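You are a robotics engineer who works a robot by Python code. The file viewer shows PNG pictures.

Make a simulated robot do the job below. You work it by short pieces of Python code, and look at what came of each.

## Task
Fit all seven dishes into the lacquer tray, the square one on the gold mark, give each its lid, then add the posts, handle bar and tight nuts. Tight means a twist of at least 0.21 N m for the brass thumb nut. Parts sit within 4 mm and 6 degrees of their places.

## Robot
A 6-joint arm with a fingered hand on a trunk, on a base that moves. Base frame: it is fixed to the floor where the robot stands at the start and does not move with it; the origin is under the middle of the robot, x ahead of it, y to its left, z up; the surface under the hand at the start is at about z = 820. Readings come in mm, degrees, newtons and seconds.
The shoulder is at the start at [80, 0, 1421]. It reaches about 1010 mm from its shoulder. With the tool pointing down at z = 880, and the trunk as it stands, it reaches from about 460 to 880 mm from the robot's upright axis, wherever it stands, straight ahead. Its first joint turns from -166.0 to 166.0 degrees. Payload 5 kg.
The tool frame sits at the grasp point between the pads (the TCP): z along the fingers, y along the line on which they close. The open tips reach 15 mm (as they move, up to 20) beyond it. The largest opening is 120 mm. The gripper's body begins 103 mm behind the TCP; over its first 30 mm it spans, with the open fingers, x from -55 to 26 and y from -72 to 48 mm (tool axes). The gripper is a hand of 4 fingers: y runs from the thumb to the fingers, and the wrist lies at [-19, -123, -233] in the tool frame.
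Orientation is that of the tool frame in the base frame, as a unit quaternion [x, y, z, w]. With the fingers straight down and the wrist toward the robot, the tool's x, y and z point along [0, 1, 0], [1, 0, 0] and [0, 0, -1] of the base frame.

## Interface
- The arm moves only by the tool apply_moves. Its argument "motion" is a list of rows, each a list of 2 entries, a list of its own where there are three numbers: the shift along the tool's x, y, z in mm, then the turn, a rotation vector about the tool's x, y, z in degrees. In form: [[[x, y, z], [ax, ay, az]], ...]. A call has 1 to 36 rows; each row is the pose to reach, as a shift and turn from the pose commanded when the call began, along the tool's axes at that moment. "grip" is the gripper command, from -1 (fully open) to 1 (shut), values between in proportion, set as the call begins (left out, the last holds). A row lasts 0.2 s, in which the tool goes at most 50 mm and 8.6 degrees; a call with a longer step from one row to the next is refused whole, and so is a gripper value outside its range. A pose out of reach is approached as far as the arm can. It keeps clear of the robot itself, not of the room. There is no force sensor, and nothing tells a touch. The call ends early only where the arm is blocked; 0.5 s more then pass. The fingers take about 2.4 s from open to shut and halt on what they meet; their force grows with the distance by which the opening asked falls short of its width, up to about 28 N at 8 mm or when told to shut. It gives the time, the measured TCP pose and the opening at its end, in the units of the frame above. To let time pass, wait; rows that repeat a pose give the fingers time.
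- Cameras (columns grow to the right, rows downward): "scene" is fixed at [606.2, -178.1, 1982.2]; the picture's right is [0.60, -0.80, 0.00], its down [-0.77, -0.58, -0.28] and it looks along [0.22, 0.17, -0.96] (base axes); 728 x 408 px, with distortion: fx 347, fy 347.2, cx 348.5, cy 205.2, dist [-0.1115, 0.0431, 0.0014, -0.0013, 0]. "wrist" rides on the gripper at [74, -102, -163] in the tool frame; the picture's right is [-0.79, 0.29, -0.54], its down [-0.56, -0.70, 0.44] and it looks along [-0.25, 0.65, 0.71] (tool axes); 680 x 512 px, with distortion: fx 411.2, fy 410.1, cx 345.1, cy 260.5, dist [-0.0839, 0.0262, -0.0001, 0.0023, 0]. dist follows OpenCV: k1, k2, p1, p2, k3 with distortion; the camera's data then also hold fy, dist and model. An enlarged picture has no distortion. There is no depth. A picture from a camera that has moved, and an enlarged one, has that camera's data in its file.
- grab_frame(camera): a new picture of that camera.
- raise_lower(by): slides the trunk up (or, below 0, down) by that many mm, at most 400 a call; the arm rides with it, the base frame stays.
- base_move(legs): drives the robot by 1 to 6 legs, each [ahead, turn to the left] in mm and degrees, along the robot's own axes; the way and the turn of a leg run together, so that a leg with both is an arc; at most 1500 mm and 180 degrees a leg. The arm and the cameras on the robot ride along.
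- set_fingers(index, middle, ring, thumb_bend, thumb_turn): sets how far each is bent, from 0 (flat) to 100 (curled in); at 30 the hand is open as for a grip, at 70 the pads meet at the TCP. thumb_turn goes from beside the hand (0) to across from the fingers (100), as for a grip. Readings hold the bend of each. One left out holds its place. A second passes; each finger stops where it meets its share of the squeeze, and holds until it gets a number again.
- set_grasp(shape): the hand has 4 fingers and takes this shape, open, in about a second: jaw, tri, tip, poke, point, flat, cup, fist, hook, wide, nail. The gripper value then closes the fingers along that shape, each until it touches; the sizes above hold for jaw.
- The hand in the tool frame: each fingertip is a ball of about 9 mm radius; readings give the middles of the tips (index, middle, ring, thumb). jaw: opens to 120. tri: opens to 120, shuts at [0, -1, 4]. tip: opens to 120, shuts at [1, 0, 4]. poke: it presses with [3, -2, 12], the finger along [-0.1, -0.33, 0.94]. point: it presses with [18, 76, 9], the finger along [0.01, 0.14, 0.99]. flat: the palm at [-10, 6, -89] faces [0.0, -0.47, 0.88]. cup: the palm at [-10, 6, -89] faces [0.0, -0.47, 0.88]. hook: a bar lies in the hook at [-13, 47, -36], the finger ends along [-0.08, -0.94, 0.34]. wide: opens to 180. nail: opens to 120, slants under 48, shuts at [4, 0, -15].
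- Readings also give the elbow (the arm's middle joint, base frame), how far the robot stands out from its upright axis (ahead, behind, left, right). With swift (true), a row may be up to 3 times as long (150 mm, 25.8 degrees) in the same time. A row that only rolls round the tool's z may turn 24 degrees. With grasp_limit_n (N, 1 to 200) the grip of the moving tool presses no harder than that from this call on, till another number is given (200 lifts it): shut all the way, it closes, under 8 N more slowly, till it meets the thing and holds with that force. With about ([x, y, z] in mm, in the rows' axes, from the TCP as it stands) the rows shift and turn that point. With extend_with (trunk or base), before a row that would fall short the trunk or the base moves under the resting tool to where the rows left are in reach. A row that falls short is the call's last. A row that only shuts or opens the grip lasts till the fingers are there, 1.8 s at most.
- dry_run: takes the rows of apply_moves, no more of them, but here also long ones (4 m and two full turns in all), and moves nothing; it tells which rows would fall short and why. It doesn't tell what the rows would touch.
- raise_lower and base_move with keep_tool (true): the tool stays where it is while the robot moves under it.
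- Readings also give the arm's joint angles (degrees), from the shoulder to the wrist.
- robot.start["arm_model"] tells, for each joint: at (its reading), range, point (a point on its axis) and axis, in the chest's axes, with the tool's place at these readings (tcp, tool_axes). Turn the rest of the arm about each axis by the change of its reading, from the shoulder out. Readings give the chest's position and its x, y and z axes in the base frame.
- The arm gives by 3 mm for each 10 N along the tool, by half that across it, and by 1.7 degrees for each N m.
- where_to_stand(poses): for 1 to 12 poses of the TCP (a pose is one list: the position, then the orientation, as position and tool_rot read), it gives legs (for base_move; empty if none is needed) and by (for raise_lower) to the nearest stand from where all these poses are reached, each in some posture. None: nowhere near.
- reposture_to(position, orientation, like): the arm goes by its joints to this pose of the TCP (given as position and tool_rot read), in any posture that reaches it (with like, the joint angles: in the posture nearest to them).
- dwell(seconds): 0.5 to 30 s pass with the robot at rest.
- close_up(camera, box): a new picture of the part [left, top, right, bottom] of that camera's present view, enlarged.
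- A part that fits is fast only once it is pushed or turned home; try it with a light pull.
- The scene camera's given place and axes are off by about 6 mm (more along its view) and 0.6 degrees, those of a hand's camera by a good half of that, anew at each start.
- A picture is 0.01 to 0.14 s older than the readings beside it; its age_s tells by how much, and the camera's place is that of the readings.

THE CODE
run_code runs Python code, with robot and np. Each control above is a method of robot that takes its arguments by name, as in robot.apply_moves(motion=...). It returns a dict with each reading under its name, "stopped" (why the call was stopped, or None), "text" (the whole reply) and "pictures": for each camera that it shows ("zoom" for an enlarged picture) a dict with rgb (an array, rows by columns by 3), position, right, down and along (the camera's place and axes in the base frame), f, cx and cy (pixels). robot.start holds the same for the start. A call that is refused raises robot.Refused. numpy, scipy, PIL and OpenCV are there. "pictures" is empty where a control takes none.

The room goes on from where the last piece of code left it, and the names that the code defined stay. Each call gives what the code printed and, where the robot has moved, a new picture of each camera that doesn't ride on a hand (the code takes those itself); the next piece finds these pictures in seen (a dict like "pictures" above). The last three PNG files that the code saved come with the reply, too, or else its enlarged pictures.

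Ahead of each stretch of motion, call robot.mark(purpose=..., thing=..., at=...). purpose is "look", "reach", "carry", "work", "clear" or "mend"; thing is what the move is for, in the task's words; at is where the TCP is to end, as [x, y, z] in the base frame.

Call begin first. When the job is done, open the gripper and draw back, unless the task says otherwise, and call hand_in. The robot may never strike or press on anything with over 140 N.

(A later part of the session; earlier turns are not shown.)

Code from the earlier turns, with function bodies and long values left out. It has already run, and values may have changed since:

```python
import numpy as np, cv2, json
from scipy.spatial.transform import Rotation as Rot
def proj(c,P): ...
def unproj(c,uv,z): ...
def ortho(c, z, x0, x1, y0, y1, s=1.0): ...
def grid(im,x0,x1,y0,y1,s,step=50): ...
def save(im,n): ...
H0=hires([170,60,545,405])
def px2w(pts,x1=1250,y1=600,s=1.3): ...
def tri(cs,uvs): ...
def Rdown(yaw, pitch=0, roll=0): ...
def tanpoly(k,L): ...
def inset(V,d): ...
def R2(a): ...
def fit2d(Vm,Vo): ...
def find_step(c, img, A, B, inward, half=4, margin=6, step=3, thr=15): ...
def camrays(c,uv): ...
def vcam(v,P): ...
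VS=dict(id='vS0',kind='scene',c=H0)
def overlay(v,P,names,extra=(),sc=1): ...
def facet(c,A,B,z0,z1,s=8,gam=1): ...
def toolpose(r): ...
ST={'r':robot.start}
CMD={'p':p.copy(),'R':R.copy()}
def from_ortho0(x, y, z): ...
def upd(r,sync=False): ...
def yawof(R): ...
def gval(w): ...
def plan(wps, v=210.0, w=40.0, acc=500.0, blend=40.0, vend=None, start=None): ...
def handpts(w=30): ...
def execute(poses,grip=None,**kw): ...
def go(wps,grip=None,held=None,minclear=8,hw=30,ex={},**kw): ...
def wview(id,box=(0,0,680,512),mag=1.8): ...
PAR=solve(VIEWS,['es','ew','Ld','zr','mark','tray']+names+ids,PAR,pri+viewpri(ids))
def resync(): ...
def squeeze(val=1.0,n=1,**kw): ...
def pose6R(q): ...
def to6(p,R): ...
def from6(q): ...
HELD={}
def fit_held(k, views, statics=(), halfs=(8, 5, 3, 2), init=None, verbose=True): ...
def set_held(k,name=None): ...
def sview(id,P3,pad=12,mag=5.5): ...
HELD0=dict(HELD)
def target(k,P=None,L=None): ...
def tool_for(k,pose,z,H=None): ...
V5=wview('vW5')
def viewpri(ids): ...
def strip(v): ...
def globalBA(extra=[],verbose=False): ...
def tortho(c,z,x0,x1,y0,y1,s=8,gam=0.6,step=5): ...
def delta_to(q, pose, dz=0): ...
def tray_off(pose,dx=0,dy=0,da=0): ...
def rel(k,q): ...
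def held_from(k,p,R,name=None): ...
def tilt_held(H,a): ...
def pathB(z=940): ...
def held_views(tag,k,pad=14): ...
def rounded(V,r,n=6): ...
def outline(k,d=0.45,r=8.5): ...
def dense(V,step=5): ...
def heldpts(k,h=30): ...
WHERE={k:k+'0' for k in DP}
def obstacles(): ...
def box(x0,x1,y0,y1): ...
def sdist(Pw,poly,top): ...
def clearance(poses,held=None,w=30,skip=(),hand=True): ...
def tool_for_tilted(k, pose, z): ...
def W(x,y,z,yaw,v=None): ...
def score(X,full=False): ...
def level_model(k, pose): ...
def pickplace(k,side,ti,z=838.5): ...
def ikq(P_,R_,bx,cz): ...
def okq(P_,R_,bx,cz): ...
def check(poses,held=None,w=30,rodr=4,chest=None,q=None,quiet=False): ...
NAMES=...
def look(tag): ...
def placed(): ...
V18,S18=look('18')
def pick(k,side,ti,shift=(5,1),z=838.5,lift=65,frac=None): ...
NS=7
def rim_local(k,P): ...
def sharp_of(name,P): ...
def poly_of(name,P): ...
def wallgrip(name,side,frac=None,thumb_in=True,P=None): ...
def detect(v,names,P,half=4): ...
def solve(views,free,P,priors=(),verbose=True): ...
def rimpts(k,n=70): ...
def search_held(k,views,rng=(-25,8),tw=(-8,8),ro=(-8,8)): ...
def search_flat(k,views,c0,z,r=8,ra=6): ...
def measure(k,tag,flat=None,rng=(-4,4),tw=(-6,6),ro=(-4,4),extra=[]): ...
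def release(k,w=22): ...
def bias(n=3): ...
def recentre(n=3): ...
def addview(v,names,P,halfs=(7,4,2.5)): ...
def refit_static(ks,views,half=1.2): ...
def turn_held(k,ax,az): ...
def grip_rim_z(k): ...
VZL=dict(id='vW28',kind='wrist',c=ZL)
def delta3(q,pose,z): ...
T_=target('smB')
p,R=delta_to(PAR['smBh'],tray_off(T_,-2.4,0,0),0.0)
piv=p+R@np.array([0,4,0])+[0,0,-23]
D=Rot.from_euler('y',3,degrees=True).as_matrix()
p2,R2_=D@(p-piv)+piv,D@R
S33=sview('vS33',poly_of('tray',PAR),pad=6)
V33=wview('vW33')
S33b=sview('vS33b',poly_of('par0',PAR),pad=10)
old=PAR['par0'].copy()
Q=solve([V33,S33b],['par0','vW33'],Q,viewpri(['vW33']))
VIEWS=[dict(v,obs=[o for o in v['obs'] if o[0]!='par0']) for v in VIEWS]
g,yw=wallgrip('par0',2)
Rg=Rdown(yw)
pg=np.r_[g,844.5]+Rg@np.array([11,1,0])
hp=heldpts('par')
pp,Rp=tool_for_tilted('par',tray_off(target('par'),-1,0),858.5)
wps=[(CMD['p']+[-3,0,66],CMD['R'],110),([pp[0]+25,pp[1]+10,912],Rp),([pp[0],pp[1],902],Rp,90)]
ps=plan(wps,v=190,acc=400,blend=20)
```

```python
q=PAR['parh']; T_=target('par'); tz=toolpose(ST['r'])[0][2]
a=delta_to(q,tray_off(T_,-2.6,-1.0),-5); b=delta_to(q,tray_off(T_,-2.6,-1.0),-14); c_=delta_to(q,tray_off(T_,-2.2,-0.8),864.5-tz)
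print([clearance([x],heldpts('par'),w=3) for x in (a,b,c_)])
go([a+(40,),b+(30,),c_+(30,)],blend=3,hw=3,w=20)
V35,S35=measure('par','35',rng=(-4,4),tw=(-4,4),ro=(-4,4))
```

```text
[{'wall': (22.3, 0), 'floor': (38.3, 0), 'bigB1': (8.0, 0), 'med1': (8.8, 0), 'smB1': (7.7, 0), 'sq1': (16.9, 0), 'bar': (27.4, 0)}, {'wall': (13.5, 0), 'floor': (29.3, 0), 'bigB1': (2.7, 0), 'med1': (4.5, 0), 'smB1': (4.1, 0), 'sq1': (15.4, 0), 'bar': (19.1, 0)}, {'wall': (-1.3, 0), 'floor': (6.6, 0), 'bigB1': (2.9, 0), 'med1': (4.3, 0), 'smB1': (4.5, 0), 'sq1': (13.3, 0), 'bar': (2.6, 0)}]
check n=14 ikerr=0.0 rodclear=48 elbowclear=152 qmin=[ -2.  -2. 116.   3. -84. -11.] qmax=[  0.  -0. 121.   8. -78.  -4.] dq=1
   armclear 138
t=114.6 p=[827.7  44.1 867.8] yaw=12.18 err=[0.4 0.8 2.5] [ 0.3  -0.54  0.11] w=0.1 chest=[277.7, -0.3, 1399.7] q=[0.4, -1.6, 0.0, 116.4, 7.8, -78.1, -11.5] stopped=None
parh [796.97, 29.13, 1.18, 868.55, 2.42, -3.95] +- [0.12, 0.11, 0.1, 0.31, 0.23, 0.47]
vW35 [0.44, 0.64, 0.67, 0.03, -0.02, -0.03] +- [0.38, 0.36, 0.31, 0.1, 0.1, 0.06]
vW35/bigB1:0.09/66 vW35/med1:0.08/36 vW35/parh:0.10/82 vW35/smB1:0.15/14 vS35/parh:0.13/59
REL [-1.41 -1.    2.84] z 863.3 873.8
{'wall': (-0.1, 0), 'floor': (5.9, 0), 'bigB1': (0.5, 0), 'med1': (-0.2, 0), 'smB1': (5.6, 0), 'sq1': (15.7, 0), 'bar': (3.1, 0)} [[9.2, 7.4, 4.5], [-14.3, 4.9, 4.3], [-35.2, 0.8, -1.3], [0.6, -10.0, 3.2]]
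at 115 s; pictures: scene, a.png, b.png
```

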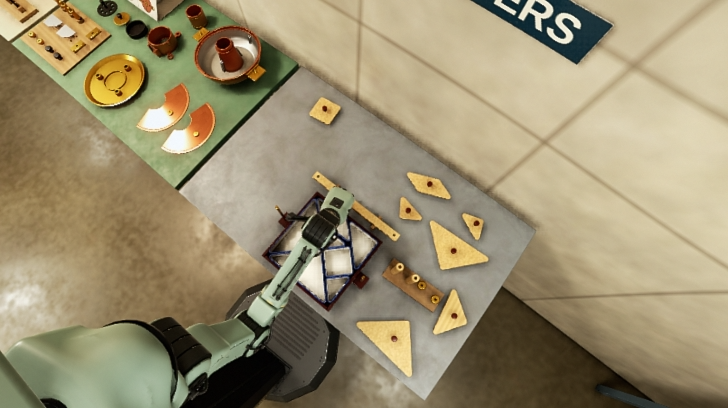

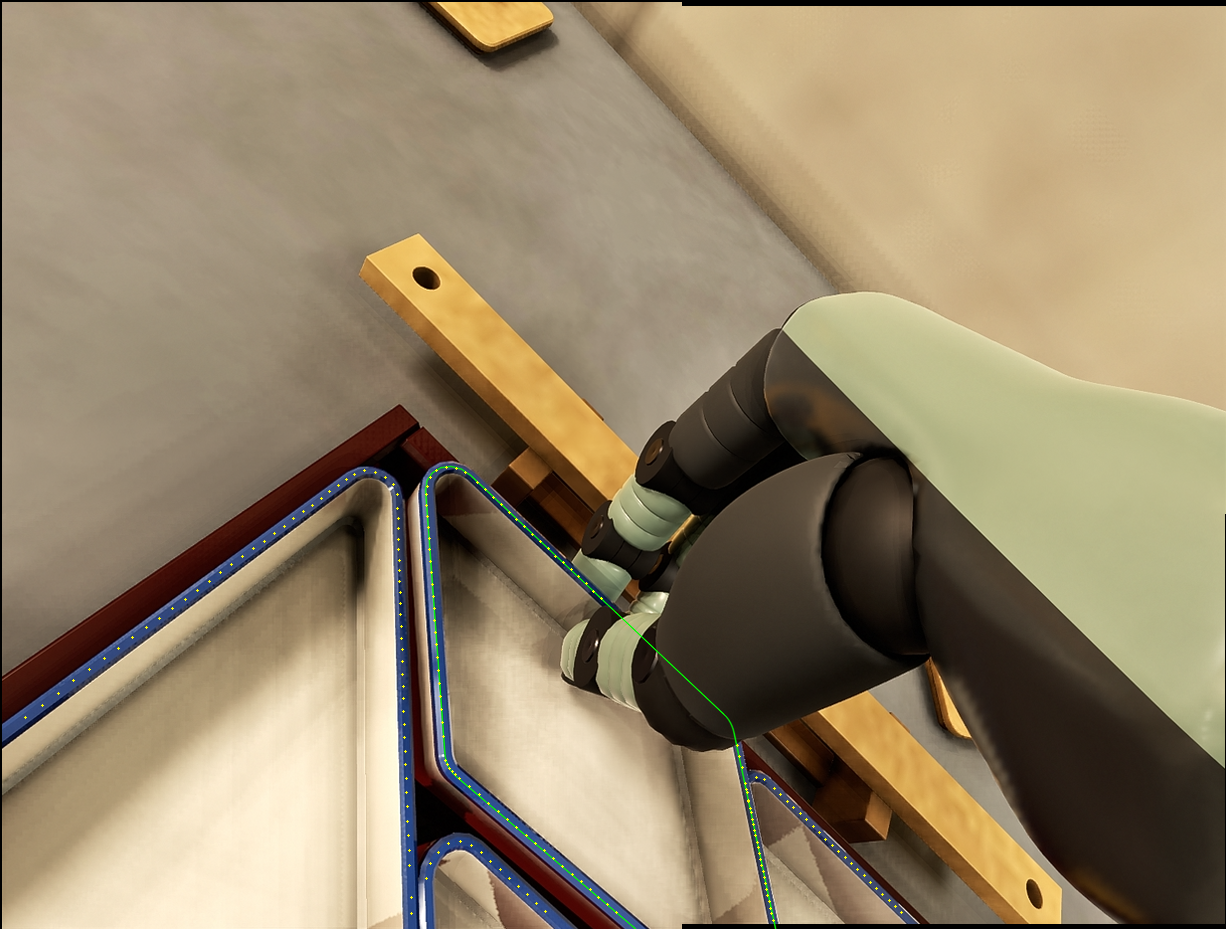

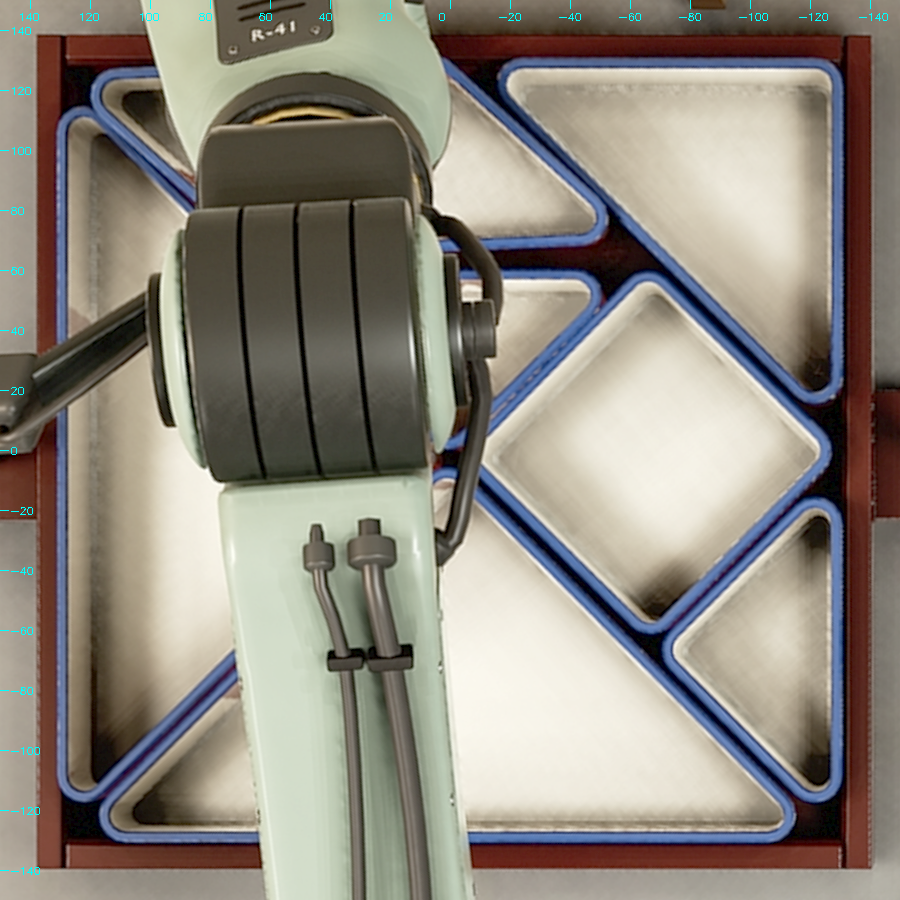

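```python
p,R=delta_to(PAR['parh'],tray_off(T_,-2.0,-0.8,0),-0.5)
go([(p,R)],v=20,w=8,hw=3)
V36,S36=measure('par','36',rng=(-3,3),tw=(-3,3),ro=(-4,4))
```

```text
check n=2 ikerr=0.0 rodclear=45 elbowclear=159 qmin=[ -1.  -2. 116.   5. -78. -10.] qmax=[ -0.  -2. 116.   6. -78.  -8.] dq=2
   armclear 135
t=115.3 p=[827.9  43.7 867.7] yaw=9.65 err=[0.5 1.7 2.9] [ 0.36 -0.46  0.42] w=0.1 chest=[278.1, 0.2, 1399.5] q=[-0.2, -1.9, 0.0, 116.7, 6.1, -77.8, -8.6] stopped=None
parh [796.76, 29.14, 0.66, 867.85, 3.34, -4.64] +- [0.12, 0.11, 0.1, 0.3, 0.24, 0.48]
vW36 [-0.52, 0.29, 0.89, -0.05, 0.05, 0.06] +- [0.38, 0.35, 0.3, 0.1, 0.11, 0.06]
vW36/bigB1:0.08/67 vW36/med1:0.09/42 vW36/parh:0.11/82 vW36/smB1:0.16/13 vS36/parh:0.11/59
REL [-1.62 -0.99  2.31] z 861.0 874.7
{'wall': (-0.0, 0), 'floor': (3.6, 0), 'bigB1': (0.9, 0), 'med1': (0.6, 0), 'smB1': (6.0, 0), 'sq1': (14.8, 0), 'bar': (4.2, 0)} [[9.2, 7.4, 4.5], [-14.3, 4.9, 4.3], [-35.2, 1.3, -0.6], [0.6, -10.0, 3.2]]
at 115 s; pictures: scene, a.png, b.png
```

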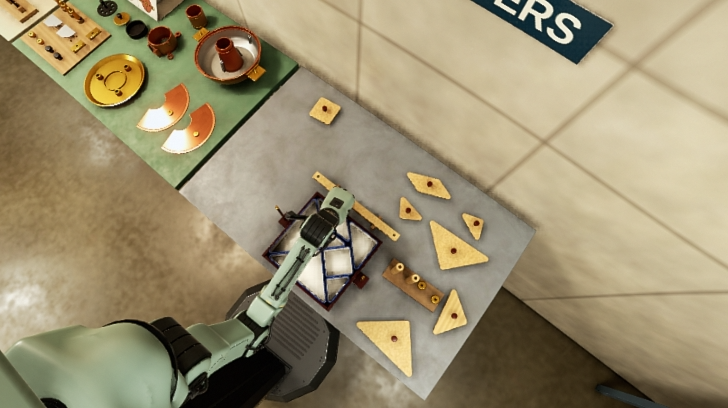

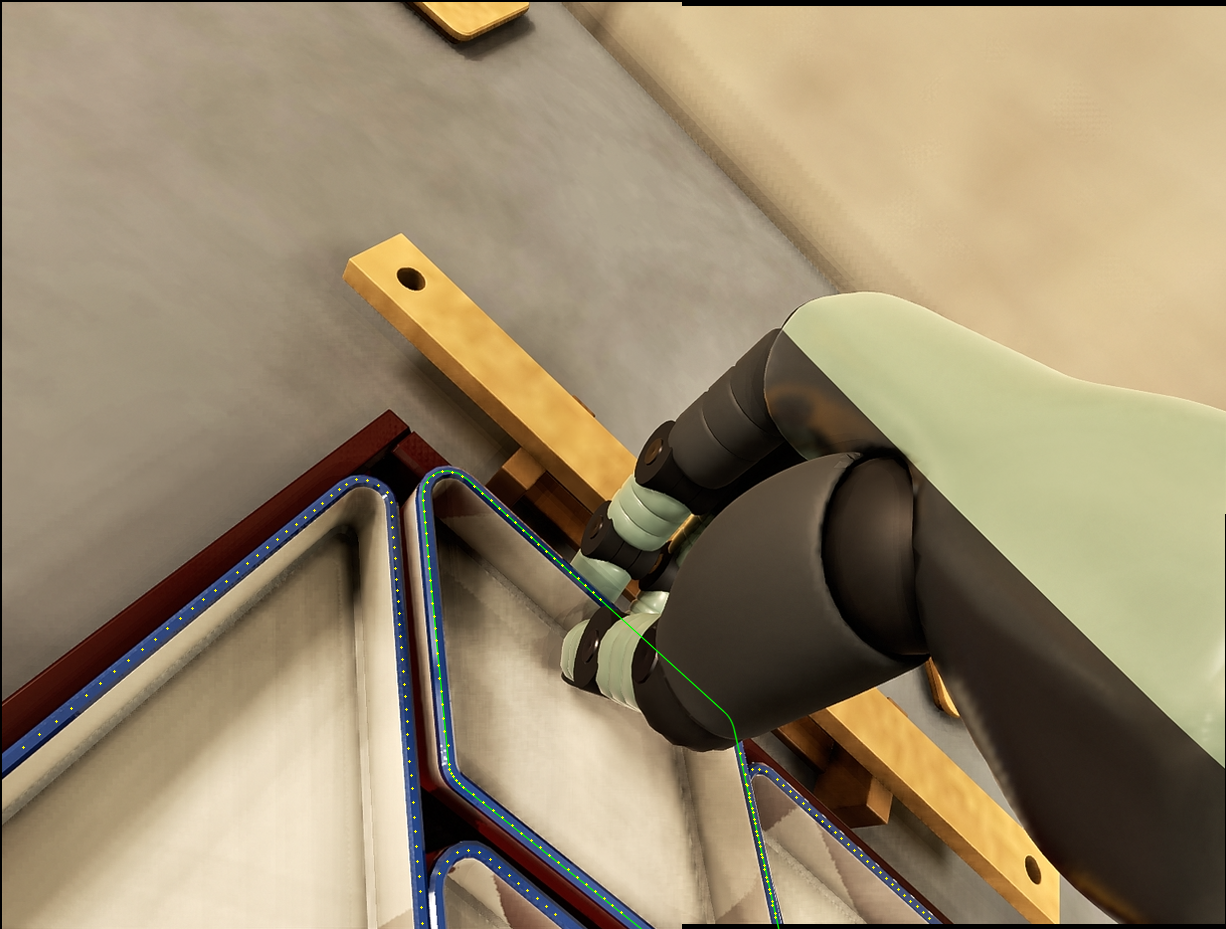

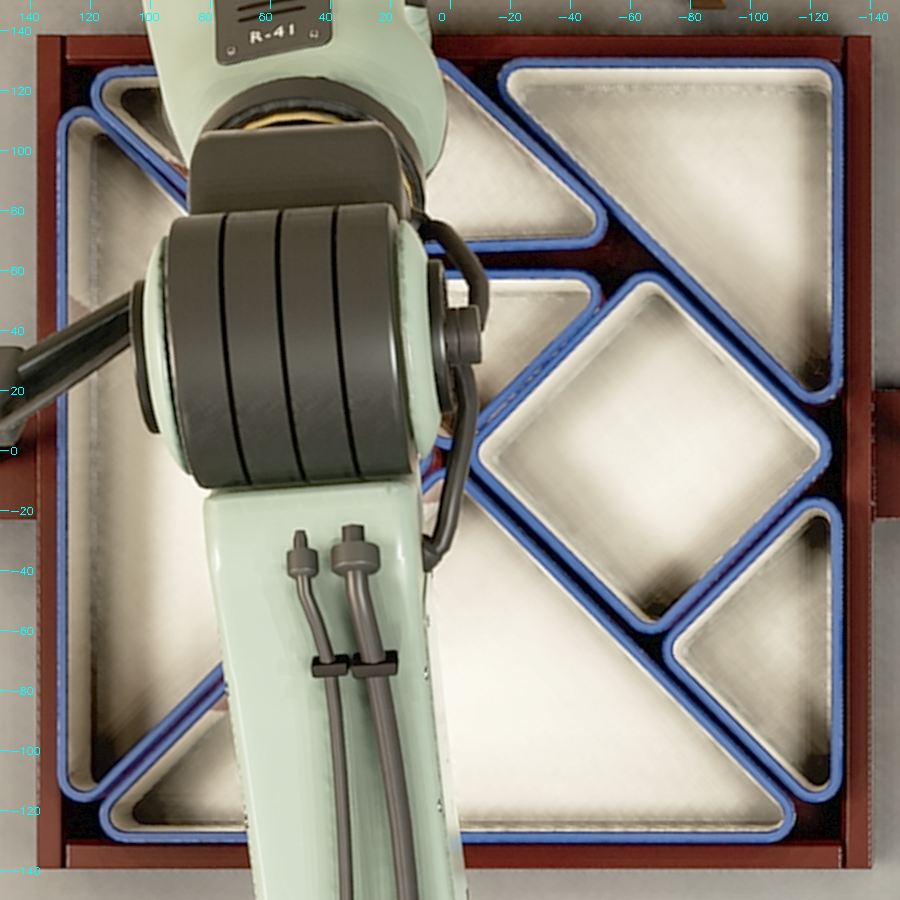

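```python
robot.mark(purpose='clear',thing=NAMES['par'],at=[828.,43.,880.])
r=robot.apply_moves(motion=[[[0,0,-0.5],[0,0,0]],[[0,0,-1],[0,0,0]],[[0,0,-1.5],[0,0,0]],[[0,0,-2],[0,0,0]]],grip=gval(16)); CMD['p']=CMD['p']+CMD['R']@np.array([0,0,-2.]); upd(r); print(r['fingertips'])
V37,S37=look('37')
q=search_flat('par',[V37,S37],tray_off(T_,-1.5,-1),858.5,r=4.5,ra=4)
fit_held('par',[V37,S37],placed(),init=q,halfs=(3,2,1.5)); print(rel('par',PAR['parh']))
save(overlay(V37,PAR,['parh']),'a.png'); save(tortho(vcam(S37,PAR),858,-150,150,-150,150,s=3,step=20),'b.png')
```

```text
t=117.4 p=[828.3  40.2 866.1] yaw=9.57 err=[ 0.9 -1.8 -0.7] [0.16 0.01 0.34] w=19.0 chest=[279.3, -0.7, 1399.1] q=[-0.2, -1.9, 0.0, 116.5, 5.9, -78.0, -8.6] stopped=None
[[8.2, 17.5, 5.4], [-14.1, 16.1, 4.7], [-36.3, 18.0, 0.1], [0.8, -18.9, 2.4]]
parh [796.47, 28.74, 0.84, 858.67, 0.25, 0.89] +- [0.12, 0.11, 0.12, 0.3, 0.25, 0.41]
vW37 [-0.03, 0.39, 1.58, -0.05, 0.0, 0.0] +- [0.37, 0.35, 0.27, 0.1, 0.1, 0.06]
vW37/bigB1:0.05/60 vW37/med1:0.06/40 vW37/parh:0.06/79 vW37/smB1:0.08/16 vS37/parh:0.13/48
[-1.9  -1.41  2.49]
at 117 s; pictures: scene, a.png, b.png
```

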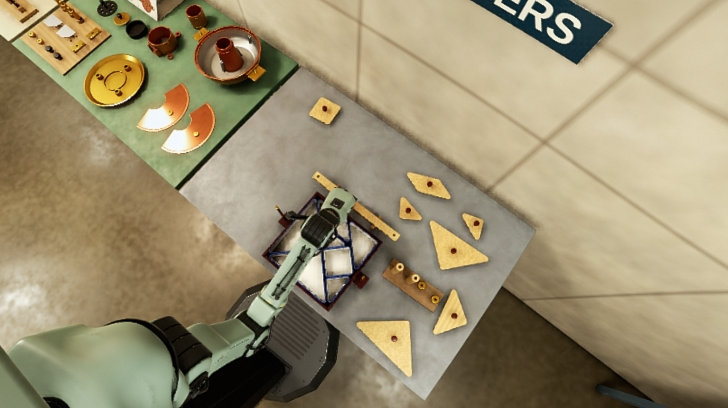

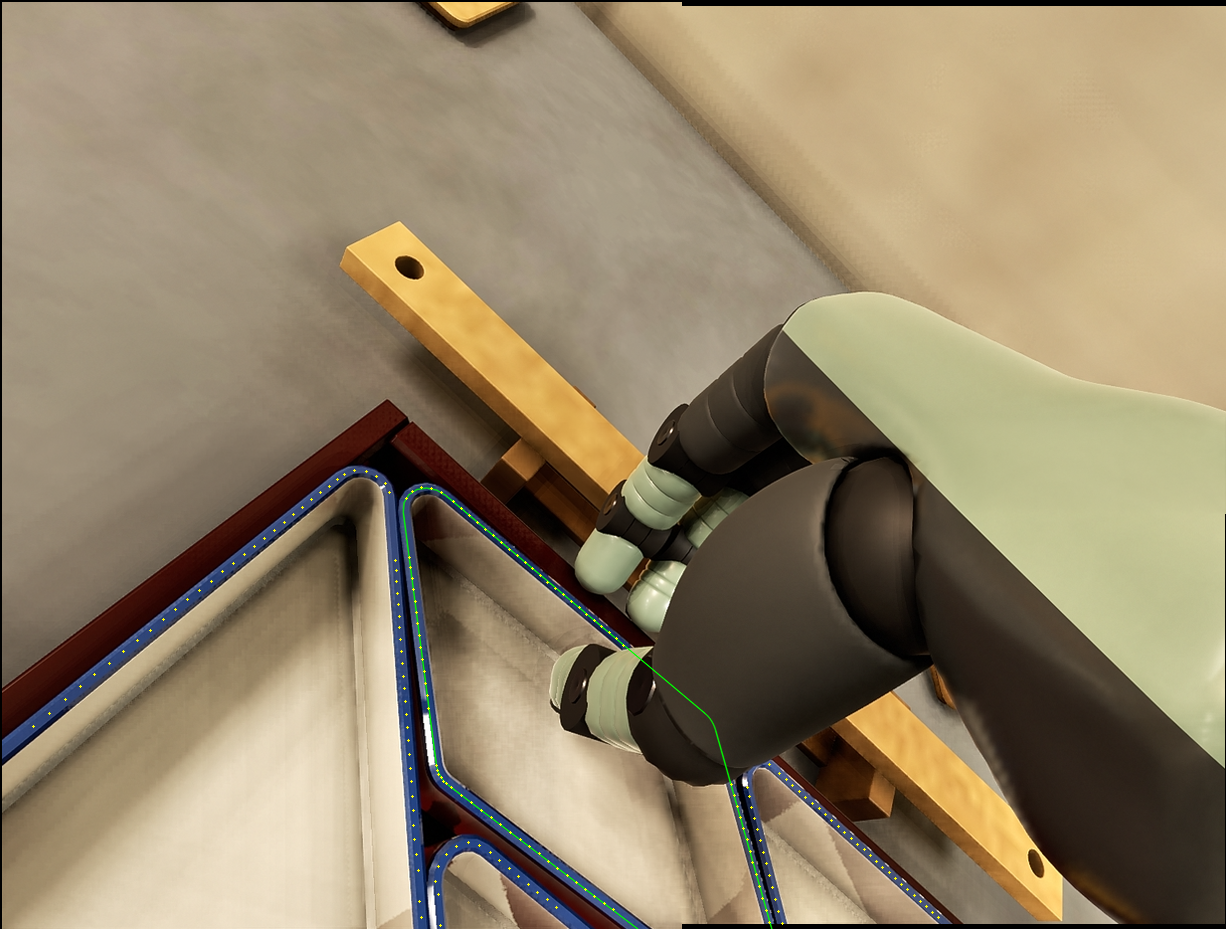

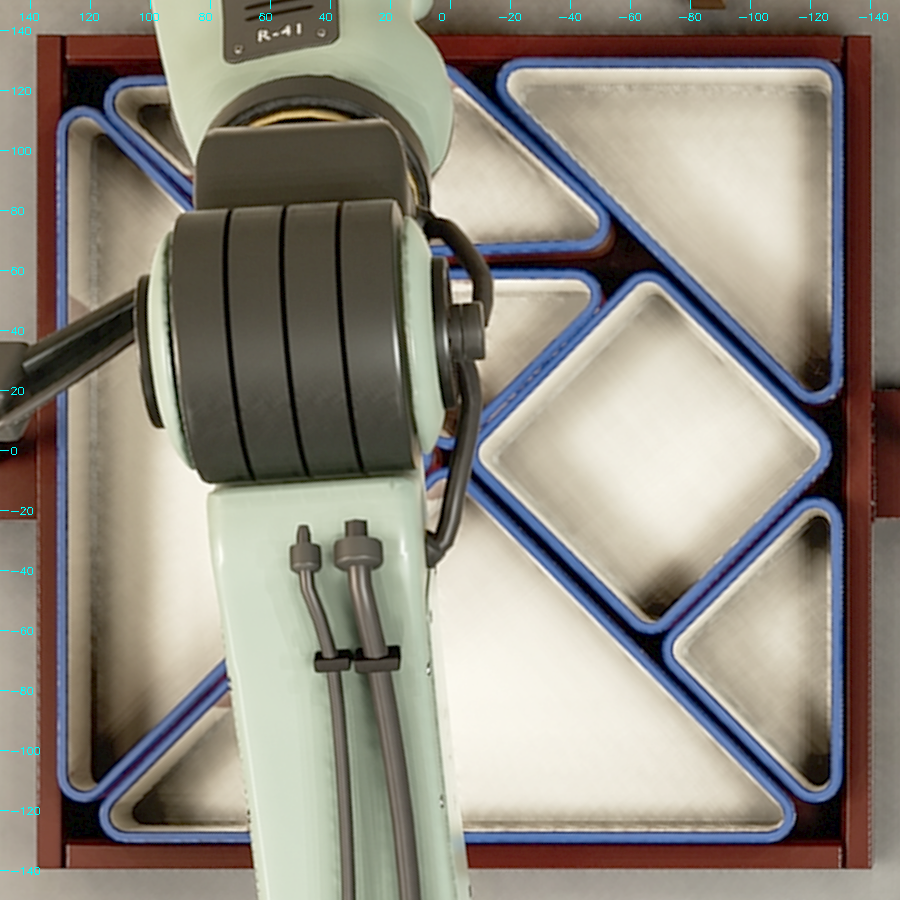

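```python
recentre(1); CMD['p']=CMD['p']*1.0
def T2W(x,y,z): return np.r_[PAR['tray'][:2]+R2(PAR['tray'][2])@np.array([x,y]),z]
PAR['par1']=PAR['parh'][:3].copy(); WHERE['par']='par1'
ty=PAR['tray'][2]; Rt=Rdown(ty)
print('bar near edge',[unproj(vcam(VS,PAR),proj(H0,[x,y,820]),850)[0].round(1) for x,y in ((885.5,194),(872,-178))])
robot.mark(purpose='work',thing=NAMES['par'],at=[float(v) for v in T2W(141,58,858)])
th=np.array([0,-21.5,2.5])
def thumb_at(x,y,z,R): return T2W(x,y,z)-R@th,R
a=thumb_at(110,58,864,Rt); b=thumb_at(111.5,58,856,Rt); c_=thumb_at(119.5,58,856,Rt)
print(a[0],c_[0],clearance([a,b,c_],w=24,skip=('par1',)))
```

```text
bias [ 0.9 -1.8 -0.7]
bar near edge [array([875.5, 182.1, 850. ]), array([ 863.1, -175. ,  850. ])]
[833.32457022  54.65409385 866.5       ] [842.82062     54.38016213 858.5       ] {'wall': (-0.8, 2), 'floor': (13.5, 1), 'bigB1': (26.0, 1), 'med1': (34.2, 0), 'smB1': (36.4, 1), 'bar': (-13.5, 2)}
at 117 s; pictures: none, as the robot has not moved
```

```python
th=np.array([0.5,-18.7,2.5])
a=thumb_at(112.5,56,864,Rt); b=thumb_at(113,56,856.5,Rt); c_=thumb_at(120,56,856.5,Rt)
go([a+(40,),b+(30,),c_+(15,)],blend=2,w=25,hw=18)
V38,S38=look('38')
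q=search_flat('par',[V38,S38],tray_off(T_,0,-1,1),858.5,r=4.5,ra=3)
fit_held('par',[V38,S38],placed()[:0]+['bigB1','med1'],init=q,halfs=(3,2,1.5)); print(rel('par',PAR['parh']),ST['r']['fingertips'])
save(overlay(V38,PAR,['parh']),'a.png'); save(tortho(vcam(S38,PAR),858,-150,150,-150,150,s=3,step=20),'b.png')
```

```text
check n=15 ikerr=0.0 rodclear=25 elbowclear=154 qmin=[ -6.  -2. 114.  -5. -78.  -7.] qmax=[ -1.  -1. 117.   5. -77.   7.] dq=1
   armclear 106
t=120.9 p=[839.3  53.8 862.1] yaw=-1.70 err=[-1.1  1.9  3.1] [ 0.23 -0.73 -0.05] w=15.7 chest=[277.3, -1.2, 1400.7] q=[-6.0, -1.2, 0.0, 114.9, -4.7, -76.5, 7.3] stopped=None
parh [799.81, 29.22, -1.69, 858.37, -0.1, 0.65] +- [0.13, 0.11, 0.16, 0.34, 0.28, 0.4]
vW38 [-0.69, -0.32, 0.38, -0.05, 0.06, -0.03] +- [0.38, 0.34, 0.34, 0.1, 0.1, 0.06]
vW38/bigB1:0.06/55 vW38/med1:0.05/51 vW38/parh:0.07/72 vS38/parh:0.04/67
[ 1.43 -0.82 -0.04] [[7.9, 17.3, 5.4], [-14.7, 14.9, 4.5], [-36.3, 18.0, 0.1], [0.7, -19.0, 4.6]]
at 121 s; pictures: scene, a.png, b.png
```

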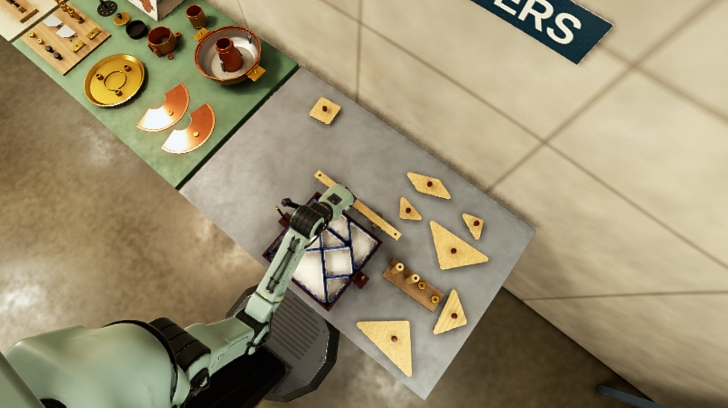

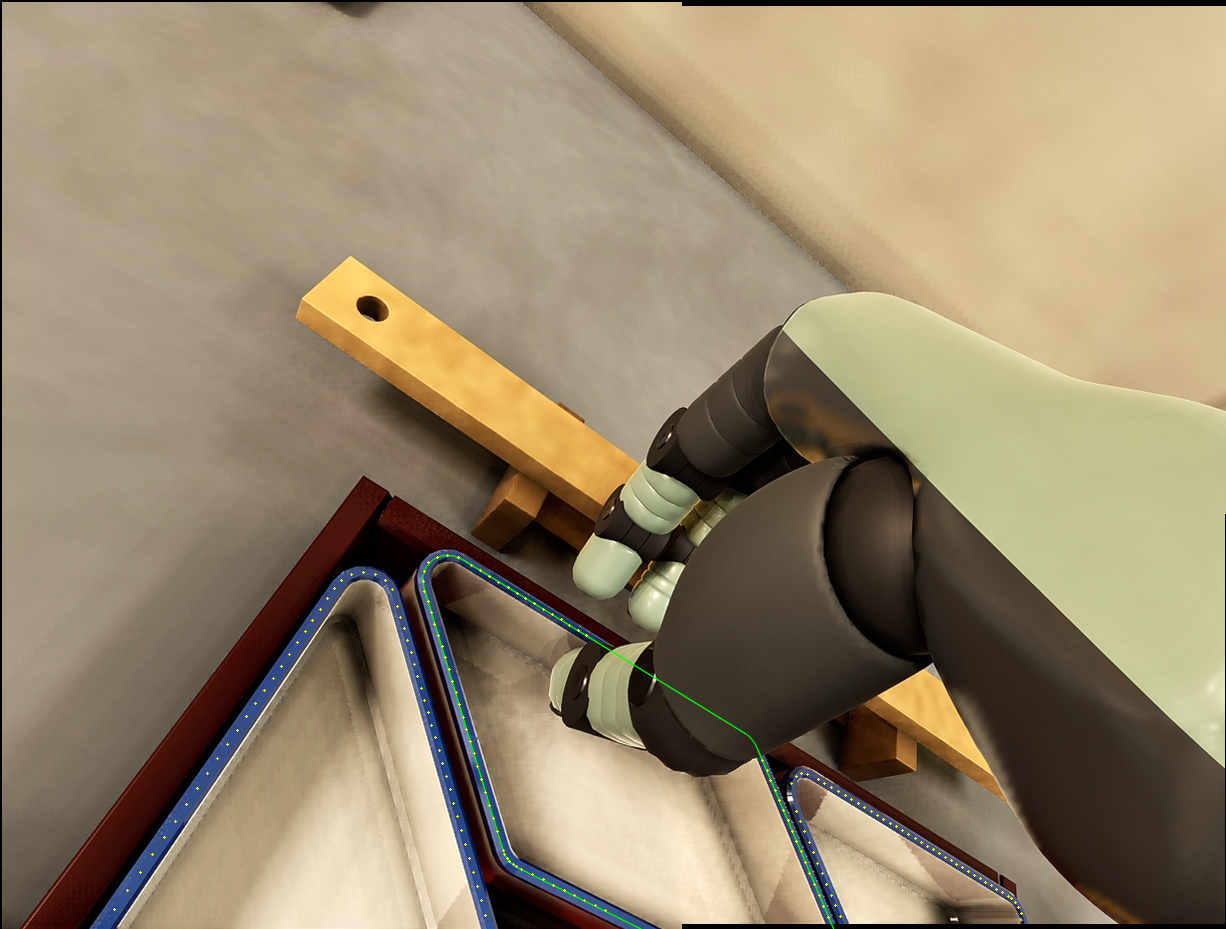

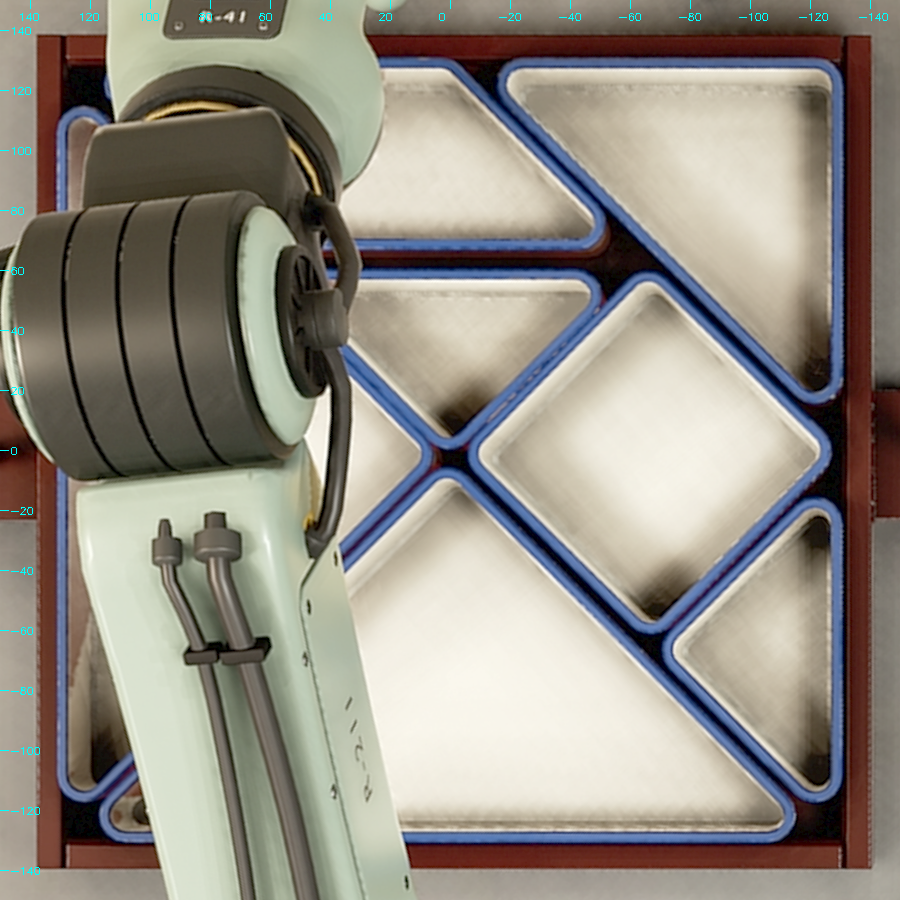

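```python
PAR['par1']=PAR['parh'][:3].copy()
robot.mark(purpose='work',thing=NAMES['smB'],at=[float(v) for v in T2W(71,2,858)])
Rr=Rdown(ty,roll=-14); th=np.array([0.5,-18.7,3.0])
a0=(CMD['p']+[-4,0,0],CMD['R'],30); a1=(CMD['p']+[-6,0,26],CMD['R'],80)
a=thumb_at(46,1,880,Rr); b=thumb_at(46.3,1,855.5,Rr); c_=thumb_at(52.7,1,855.5,Rr)
for t_ in ST['r']['fingertips']: print((c_[0]+Rr@np.array(t_)-T2W(0,0,0)).round(1))
go([a0,a1,a+(100,),b+(45,),c_+(15,)],blend=4,w=30,hw=18)
V39,S39=look('39')
refit_static(['bigA','bigB','med','sq','smB','par'],[V39,S39],half=4)
save(overlay(V39,PAR,['smB1']),'a.png'); save(tortho(vcam(S39,PAR),858,-150,150,-150,150,s=3,step=20),'b.png')
```

```text
[ 88.9   5.  851.4]
[ 85.9 -16.6 857.7]
[ 88.4 -36.6 867.2]
[ 5.240e+01 -7.000e-01  8.539e+02]
check n=12 ikerr=0.0 rodclear=26 elbowclear=155 qmin=[ -8. -11. 115. -18. -82.   3.] qmax=[ -6.  -1. 127.  -5. -77.   7.] dq=3
   armclear 109
t=124.2 p=[769.6   2.3 857.8] yaw=-1.48 err=[-2.   2.6 -0.7] [0.11 0.06 0.18] w=16.7 chest=[279.3, 1.0, 1399.7] q=[-8.1, -10.5, 0.0, 123.2, -17.1, -77.5, 3.4] stopped=None
bigA [-1.6   0.78 -0.01] 118
bigB [-1.62  1.6   0.04] 176
med [ 1.25 -1.59  0.07] 131
sq [-0.85 -1.75  0.42] 160
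smB [-3.73  5.21 -0.59] 67
par [ 0.84 -1.43  1.29] 125
at 124 s; pictures: scene, a.png, b.png
```

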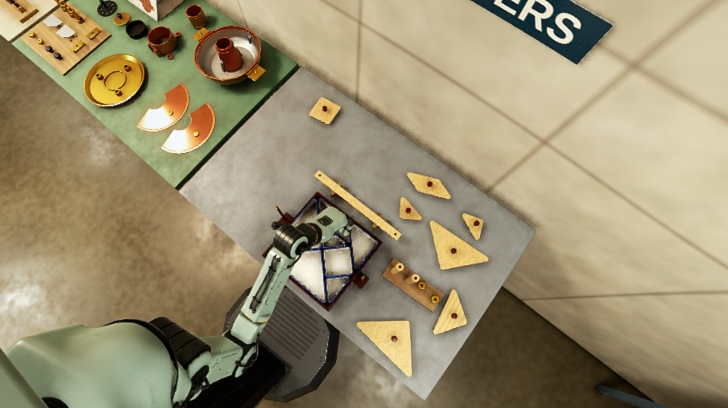

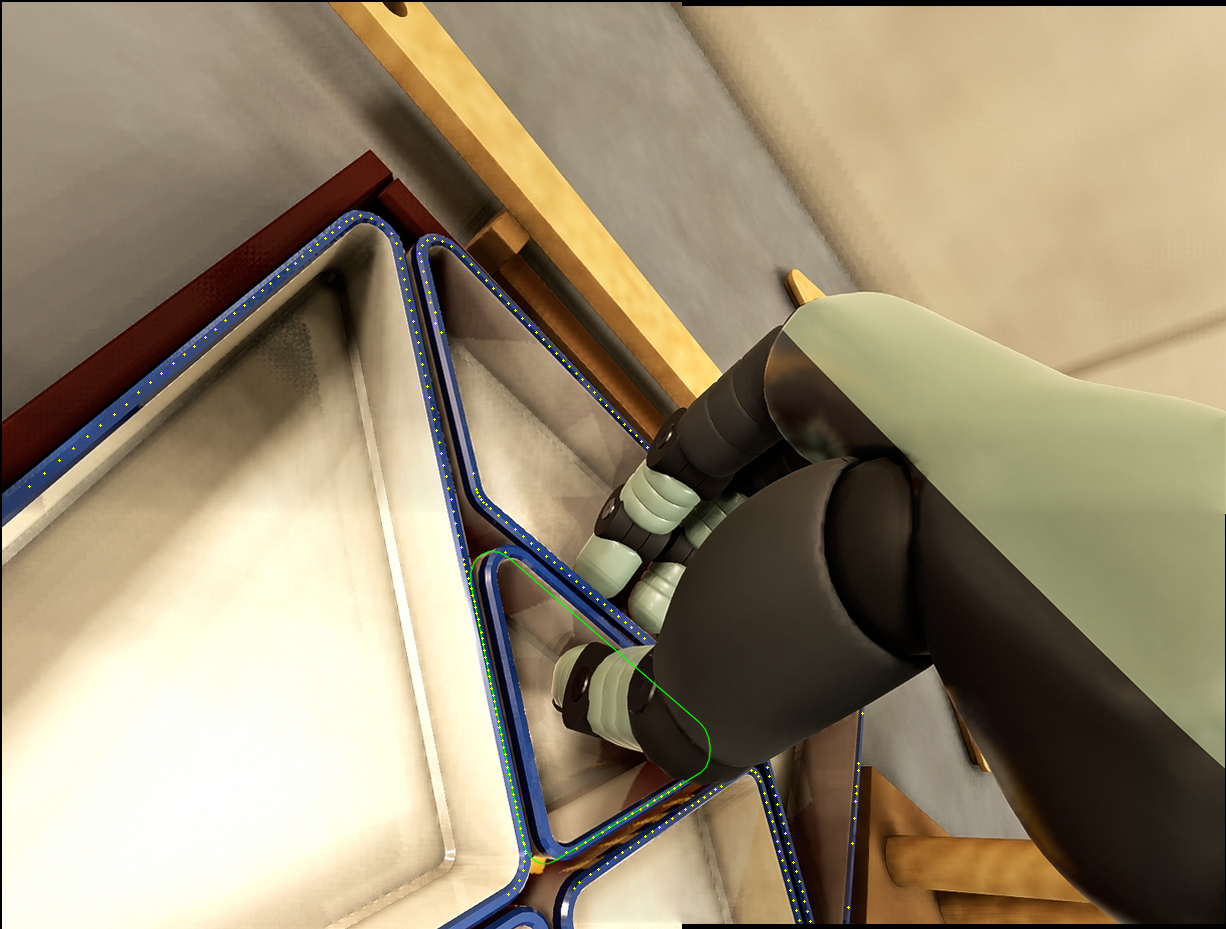

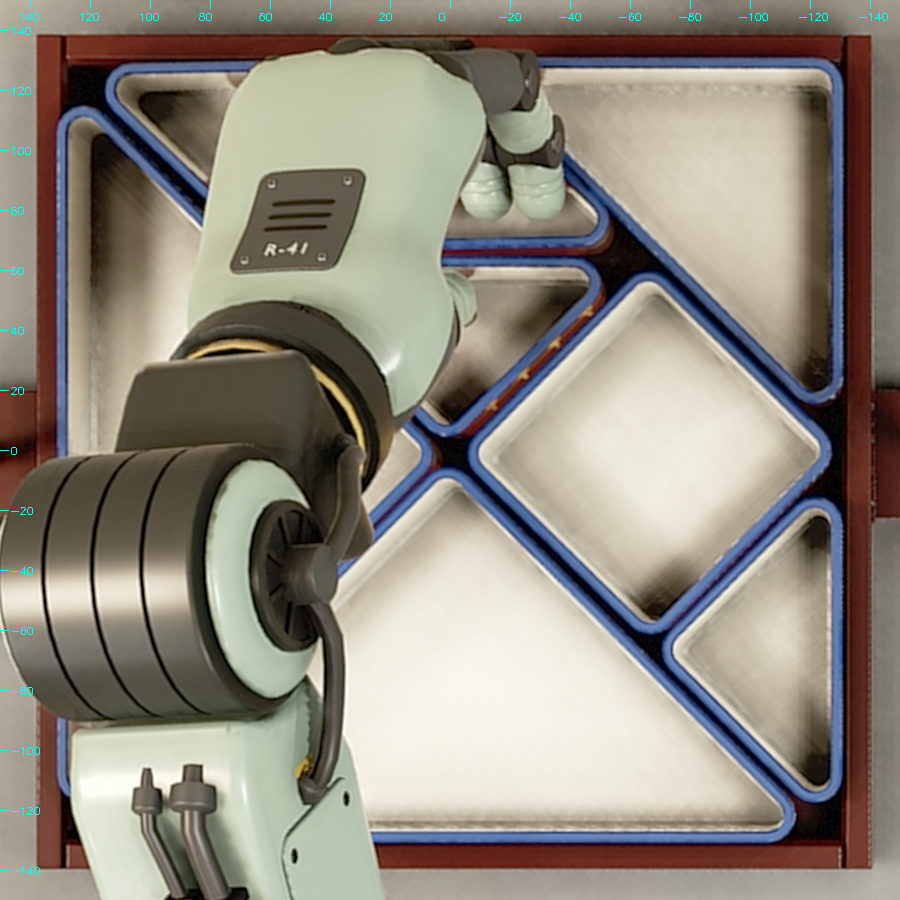

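```python
PAR['smB1']=tray_off(target('smB'),0,0.8,-0.5)
refit_static(['bigA','bigB','med','smA','sq','smB','par'],[V39,S39],half=1.2)
cs=vcam(VS,PAR)
im=ortho(cs,826,520,1200,-560,400,1.5); save(grid(im,520,1200,-560,400,1.5),'a.png')
# knob profile from the close wrist picture
cz_=vcam(VZL,PAR)
top,e=tri([cs,cz_],[proj(H0,[*px2w([(346,149)])[0],820]),[291,184]]); print('knob top',top,e)
d=top[:2]-cz_['position'][:2]; d/=np.linalg.norm(d); n=np.array([-d[1],d[0]])
save(facet(cz_,top[:2]+n*30,top[:2]-n*30,812,865,s=12),'b.png')
```

```text
bigA [-1.6   0.78 -0.01] 118
bigB [-1.62  1.63  0.04] 176
med [ 1.24 -1.59  0.06] 132
smA [-1.81 -1.47 -0.02] 86
sq [-0.86 -1.75  0.44] 161
smB [ 0.23  0.98 -0.43] 109
par [ 0.84 -1.41  1.29] 126
knob top [1116.53118895  318.08562477  846.9462672 ] [0.1487880011172288, 0.14878800111749516]
at 124 s; pictures: a.png, b.png
```

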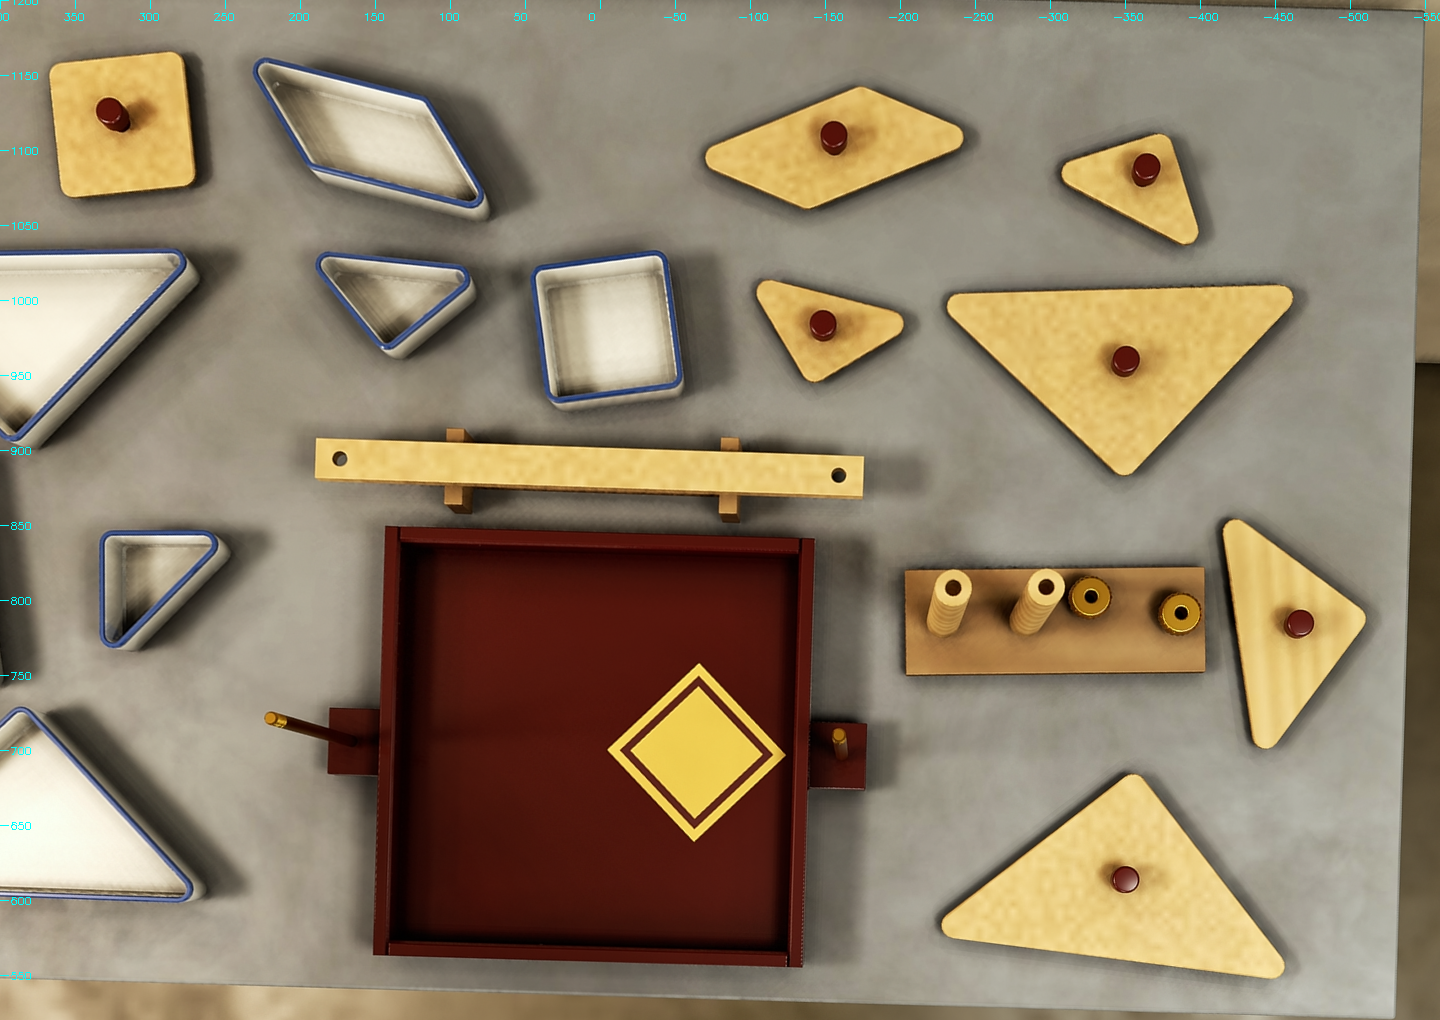

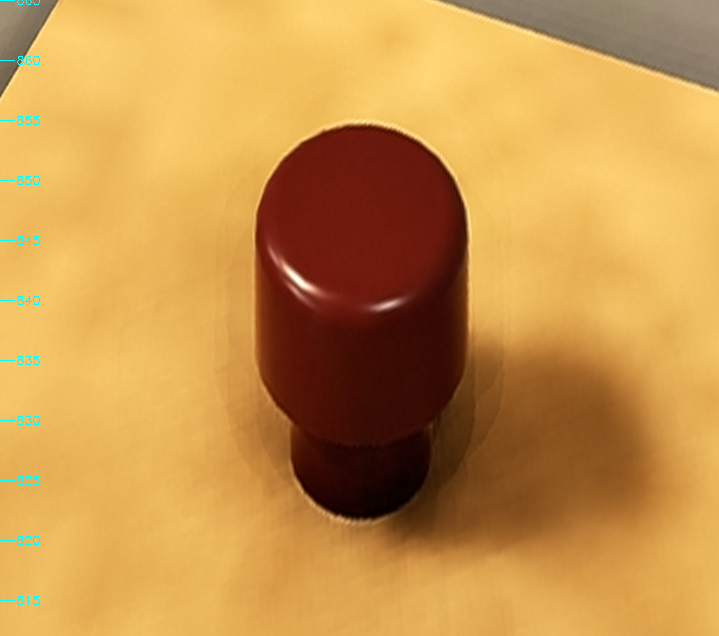

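```python
PAR['lid']=np.array([0.8,8.5,826.5,4.5])  # inset, corner radius, top z on table, side thickness
_ll={}
def lid_local(k,P):
    key=(k,float(P['Ld'][0]),float(P['lid'][0]),float(P['lid'][1]))
    if key not in _ll:
        if len(_ll)>300: _ll.clear()
        V=rounded(inset(tanpoly(k,P['Ld'][0])[0],P['lid'][0]),P['lid'][1],NS); _ll[key]=np.c_[V,np.zeros(len(V))]
    return _ll[key]
_poly2=poly_of
def poly_of(name,P):
    if name[0]=='L':   # 'L'+dish ; 6-dof pose of top face ; suffix _b = lower edge
        b=name.endswith('_b'); n=name[:-2] if b else name; q=P[n]
        if len(q)==3: q=np.r_[q,P['lid'][2],0,0]
        V=lid_local(n[1:],P)-[0,0,P['lid'][3] if b else 0.4]
        return V@pose6R(q).T+np.array([q[0],q[1],q[3]])
    return _poly2(name,P)
def lidscore(c):
    if '_lid' not in c:
        r=c['rgb'].astype(np.float32); c['_lid']=np.minimum(r[...,0],r[...,1]*1.35)-r[...,2]*1.15
    return c['_lid']
_detect=detect
def detect(v,names,P,half=4):
    obs=_detect(v,[n for n in names if n[0]!='L'],P,half); c=vcam(v,P)
    for n in names:
        if n[0]!='L': continue
        Vt=poly_of(n,P); Vb=poly_of(n+'_b',P)
        for i in range(len(Vt)):
            A,B=Vt[i],Vt[(i+1)%len(Vt)]; l=np.linalg.norm(B-A); t=(B-A)/l; inw=np.array([-t[1],t[0],0]); nn=n
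            if (np.asarray(c['position'])-A)@inw<0: A,B=Vb[i],Vb[(i+1)%len(Vt)]; nn=n+'_b'
            uv=find_step(c,lidscore(v['c']),A,B,inw,half=half,margin=1 if l>15 else l/2,step=3 if l>15 else 5,thr=28)
            if len(uv)>=(3 if l>15 else 1): obs.append((nn,i,camrays(c,uv),uv))
    v['obs']=obs; return obs
def o2w(pts): pts=np.array(pts,float); return np.stack([1200-pts[:,1]/1.5,400-pts[:,0]/1.5],1)
LR={'bigA':[(1136,767),(922,934),(1303,981)],'bigB':[(1124,481),(1312,284),(927,294)],'med':[(1372,620),(1220,503),(1258,768)],'smB':[(812,388),(923,320),(745,275)],'smA':[(1168,131),(1043,170),(1205,259)],'sq':[(48,63),(63,199),(197,186),(183,50)],'par':[(686,160),(806,211),(983,134),(862,84)]}
for k,v in LR.items():
    e,pose=fit2d(inset(tanpoly(k,259.5)[0],.8),o2w(v)); PAR['L'+k]=np.array(pose)
VL=dict(id='vS0',kind='scene',c=H0); LN=['L'+k for k in LR]
VZ1=dict(VZL); VZ2=dict(V18); VZ3=dict(V5)
for h in (5,2.5):
    detect(VL,LN,PAR,half=h); detect(VZ1,['Lsq'],PAR,half=h); detect(VZ2,['LsmB','LsmA','Lpar'],PAR,half=h); detect(VZ3,['LsmB','LsmA','LbigB'],PAR,half=h)
    PAR.update(solve([VL,VZ1,VZ2,VZ3],LN+['lid'],PAR,verbose=h<3))
save(overlay(VZ2,PAR,['LsmB','LsmA','Lpar']),'a.png')
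def lid_goal(k):
    q=PAR[k+'1'].copy(); sym={'sq':90,'par':180}.get(k,360); d=(q[2]-PAR['L'+k][2]+sym/2)%sym-sym/2
    return q,d
for k in LR: print(k,PAR['L'+k].round(1),lid_goal(k))
```

```text
LbigA [603.19, -346.56, -7.25] +- [0.09, 0.1, 0.07]
LbigB [965.39, -347.86, -88.51] +- [0.07, 0.1, 0.06]
Lmed [780.69, -455.33, -36.71] +- [0.09, 0.07, 0.09]
LsmB [983.76, -150.25, -14.16] +- [0.08, 0.09, 0.15]
LsmA [1076.58, -359.15, -117.72] +- [0.08, 0.09, 0.15]
Lsq [1117.97, 319.07, -39.32] +- [0.07, 0.07, 0.13]
Lpar [1102.4, -156.16, 22.22] +- [0.06, 0.1, 0.07]
lid [0.89, 8.53, 825.62, 3.84] +- [0.03, 0.07, 0.06, 0.09]
vS0/LbigA:0.26/133 vS0/LbigA_b:0.13/56 vS0/LbigB:0.06/81 vS0/LbigB_b:0.26/108 vS0/Lmed:0.04/76 vS0/Lmed_b:0.05/52 vS0/Lpar:0.05/68 vS0/Lpar_b:0.11/66 vS0/LsmA:0.08/51 vS0/LsmA_b:0.14/35 vS0/LsmB:0.39/37 vS0/LsmB_b:0.15/49 vS0/Lsq:0.15/61 vS0/Lsq_b:0.48/59 vW28/Lsq:0.10/52 vW28/Lsq_b:0.21/52 vW18/Lpar:0.06/41 vW18/Lpar_b:0.24/66 vW18/LsmA:0.17/46 vW18/LsmA_b:0.60/36 vW18/LsmB:0.13/30 vW18/LsmB_b:0.34/50 vW5/LbigB:0.23/130 vW5/LbigB_b:0.15/59 vW5/LsmA:0.07/43 vW5/LsmA_b:0.23/36 vW5/LsmB:0.14/30 vW5/LsmB_b:0.46/50
bigA [ 603.2 -346.6   -7.3] (array([612.16678773,   3.7930638 ,  -1.65738033]), np.float64(5.595569190362426))
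bigB [ 965.4 -347.9  -88.5] (array([701.12482068,  88.60574224,  -1.61058528]), np.float64(86.89839115682207))
med [ 780.7 -455.3  -36.7] (array([785.37103716, -90.11565492,  -1.58774786]), np.float64(35.12463348505432))
smB [ 983.8 -150.3  -14.2] (array([ 7.43701116e+02,  1.98505260e-01, -2.07877687e+00]), np.float64(12.080239696271065))
smA [1076.6 -359.1 -117.7] (array([ 630.39295462, -107.15278439,   -1.66864466]), np.float64(116.05542797600384))
sq [1118.   319.1  -39.3] (array([697.42994745, -66.10221734,  -1.21427791]), np.float64(38.10318845190385))
par [1102.4 -156.2   22.2] (array([ 7.99209243e+02,  2.86581323e+01, -3.66750749e-01]), np.float64(-22.589594210877976))
at 124 s; pictures: a.png
```

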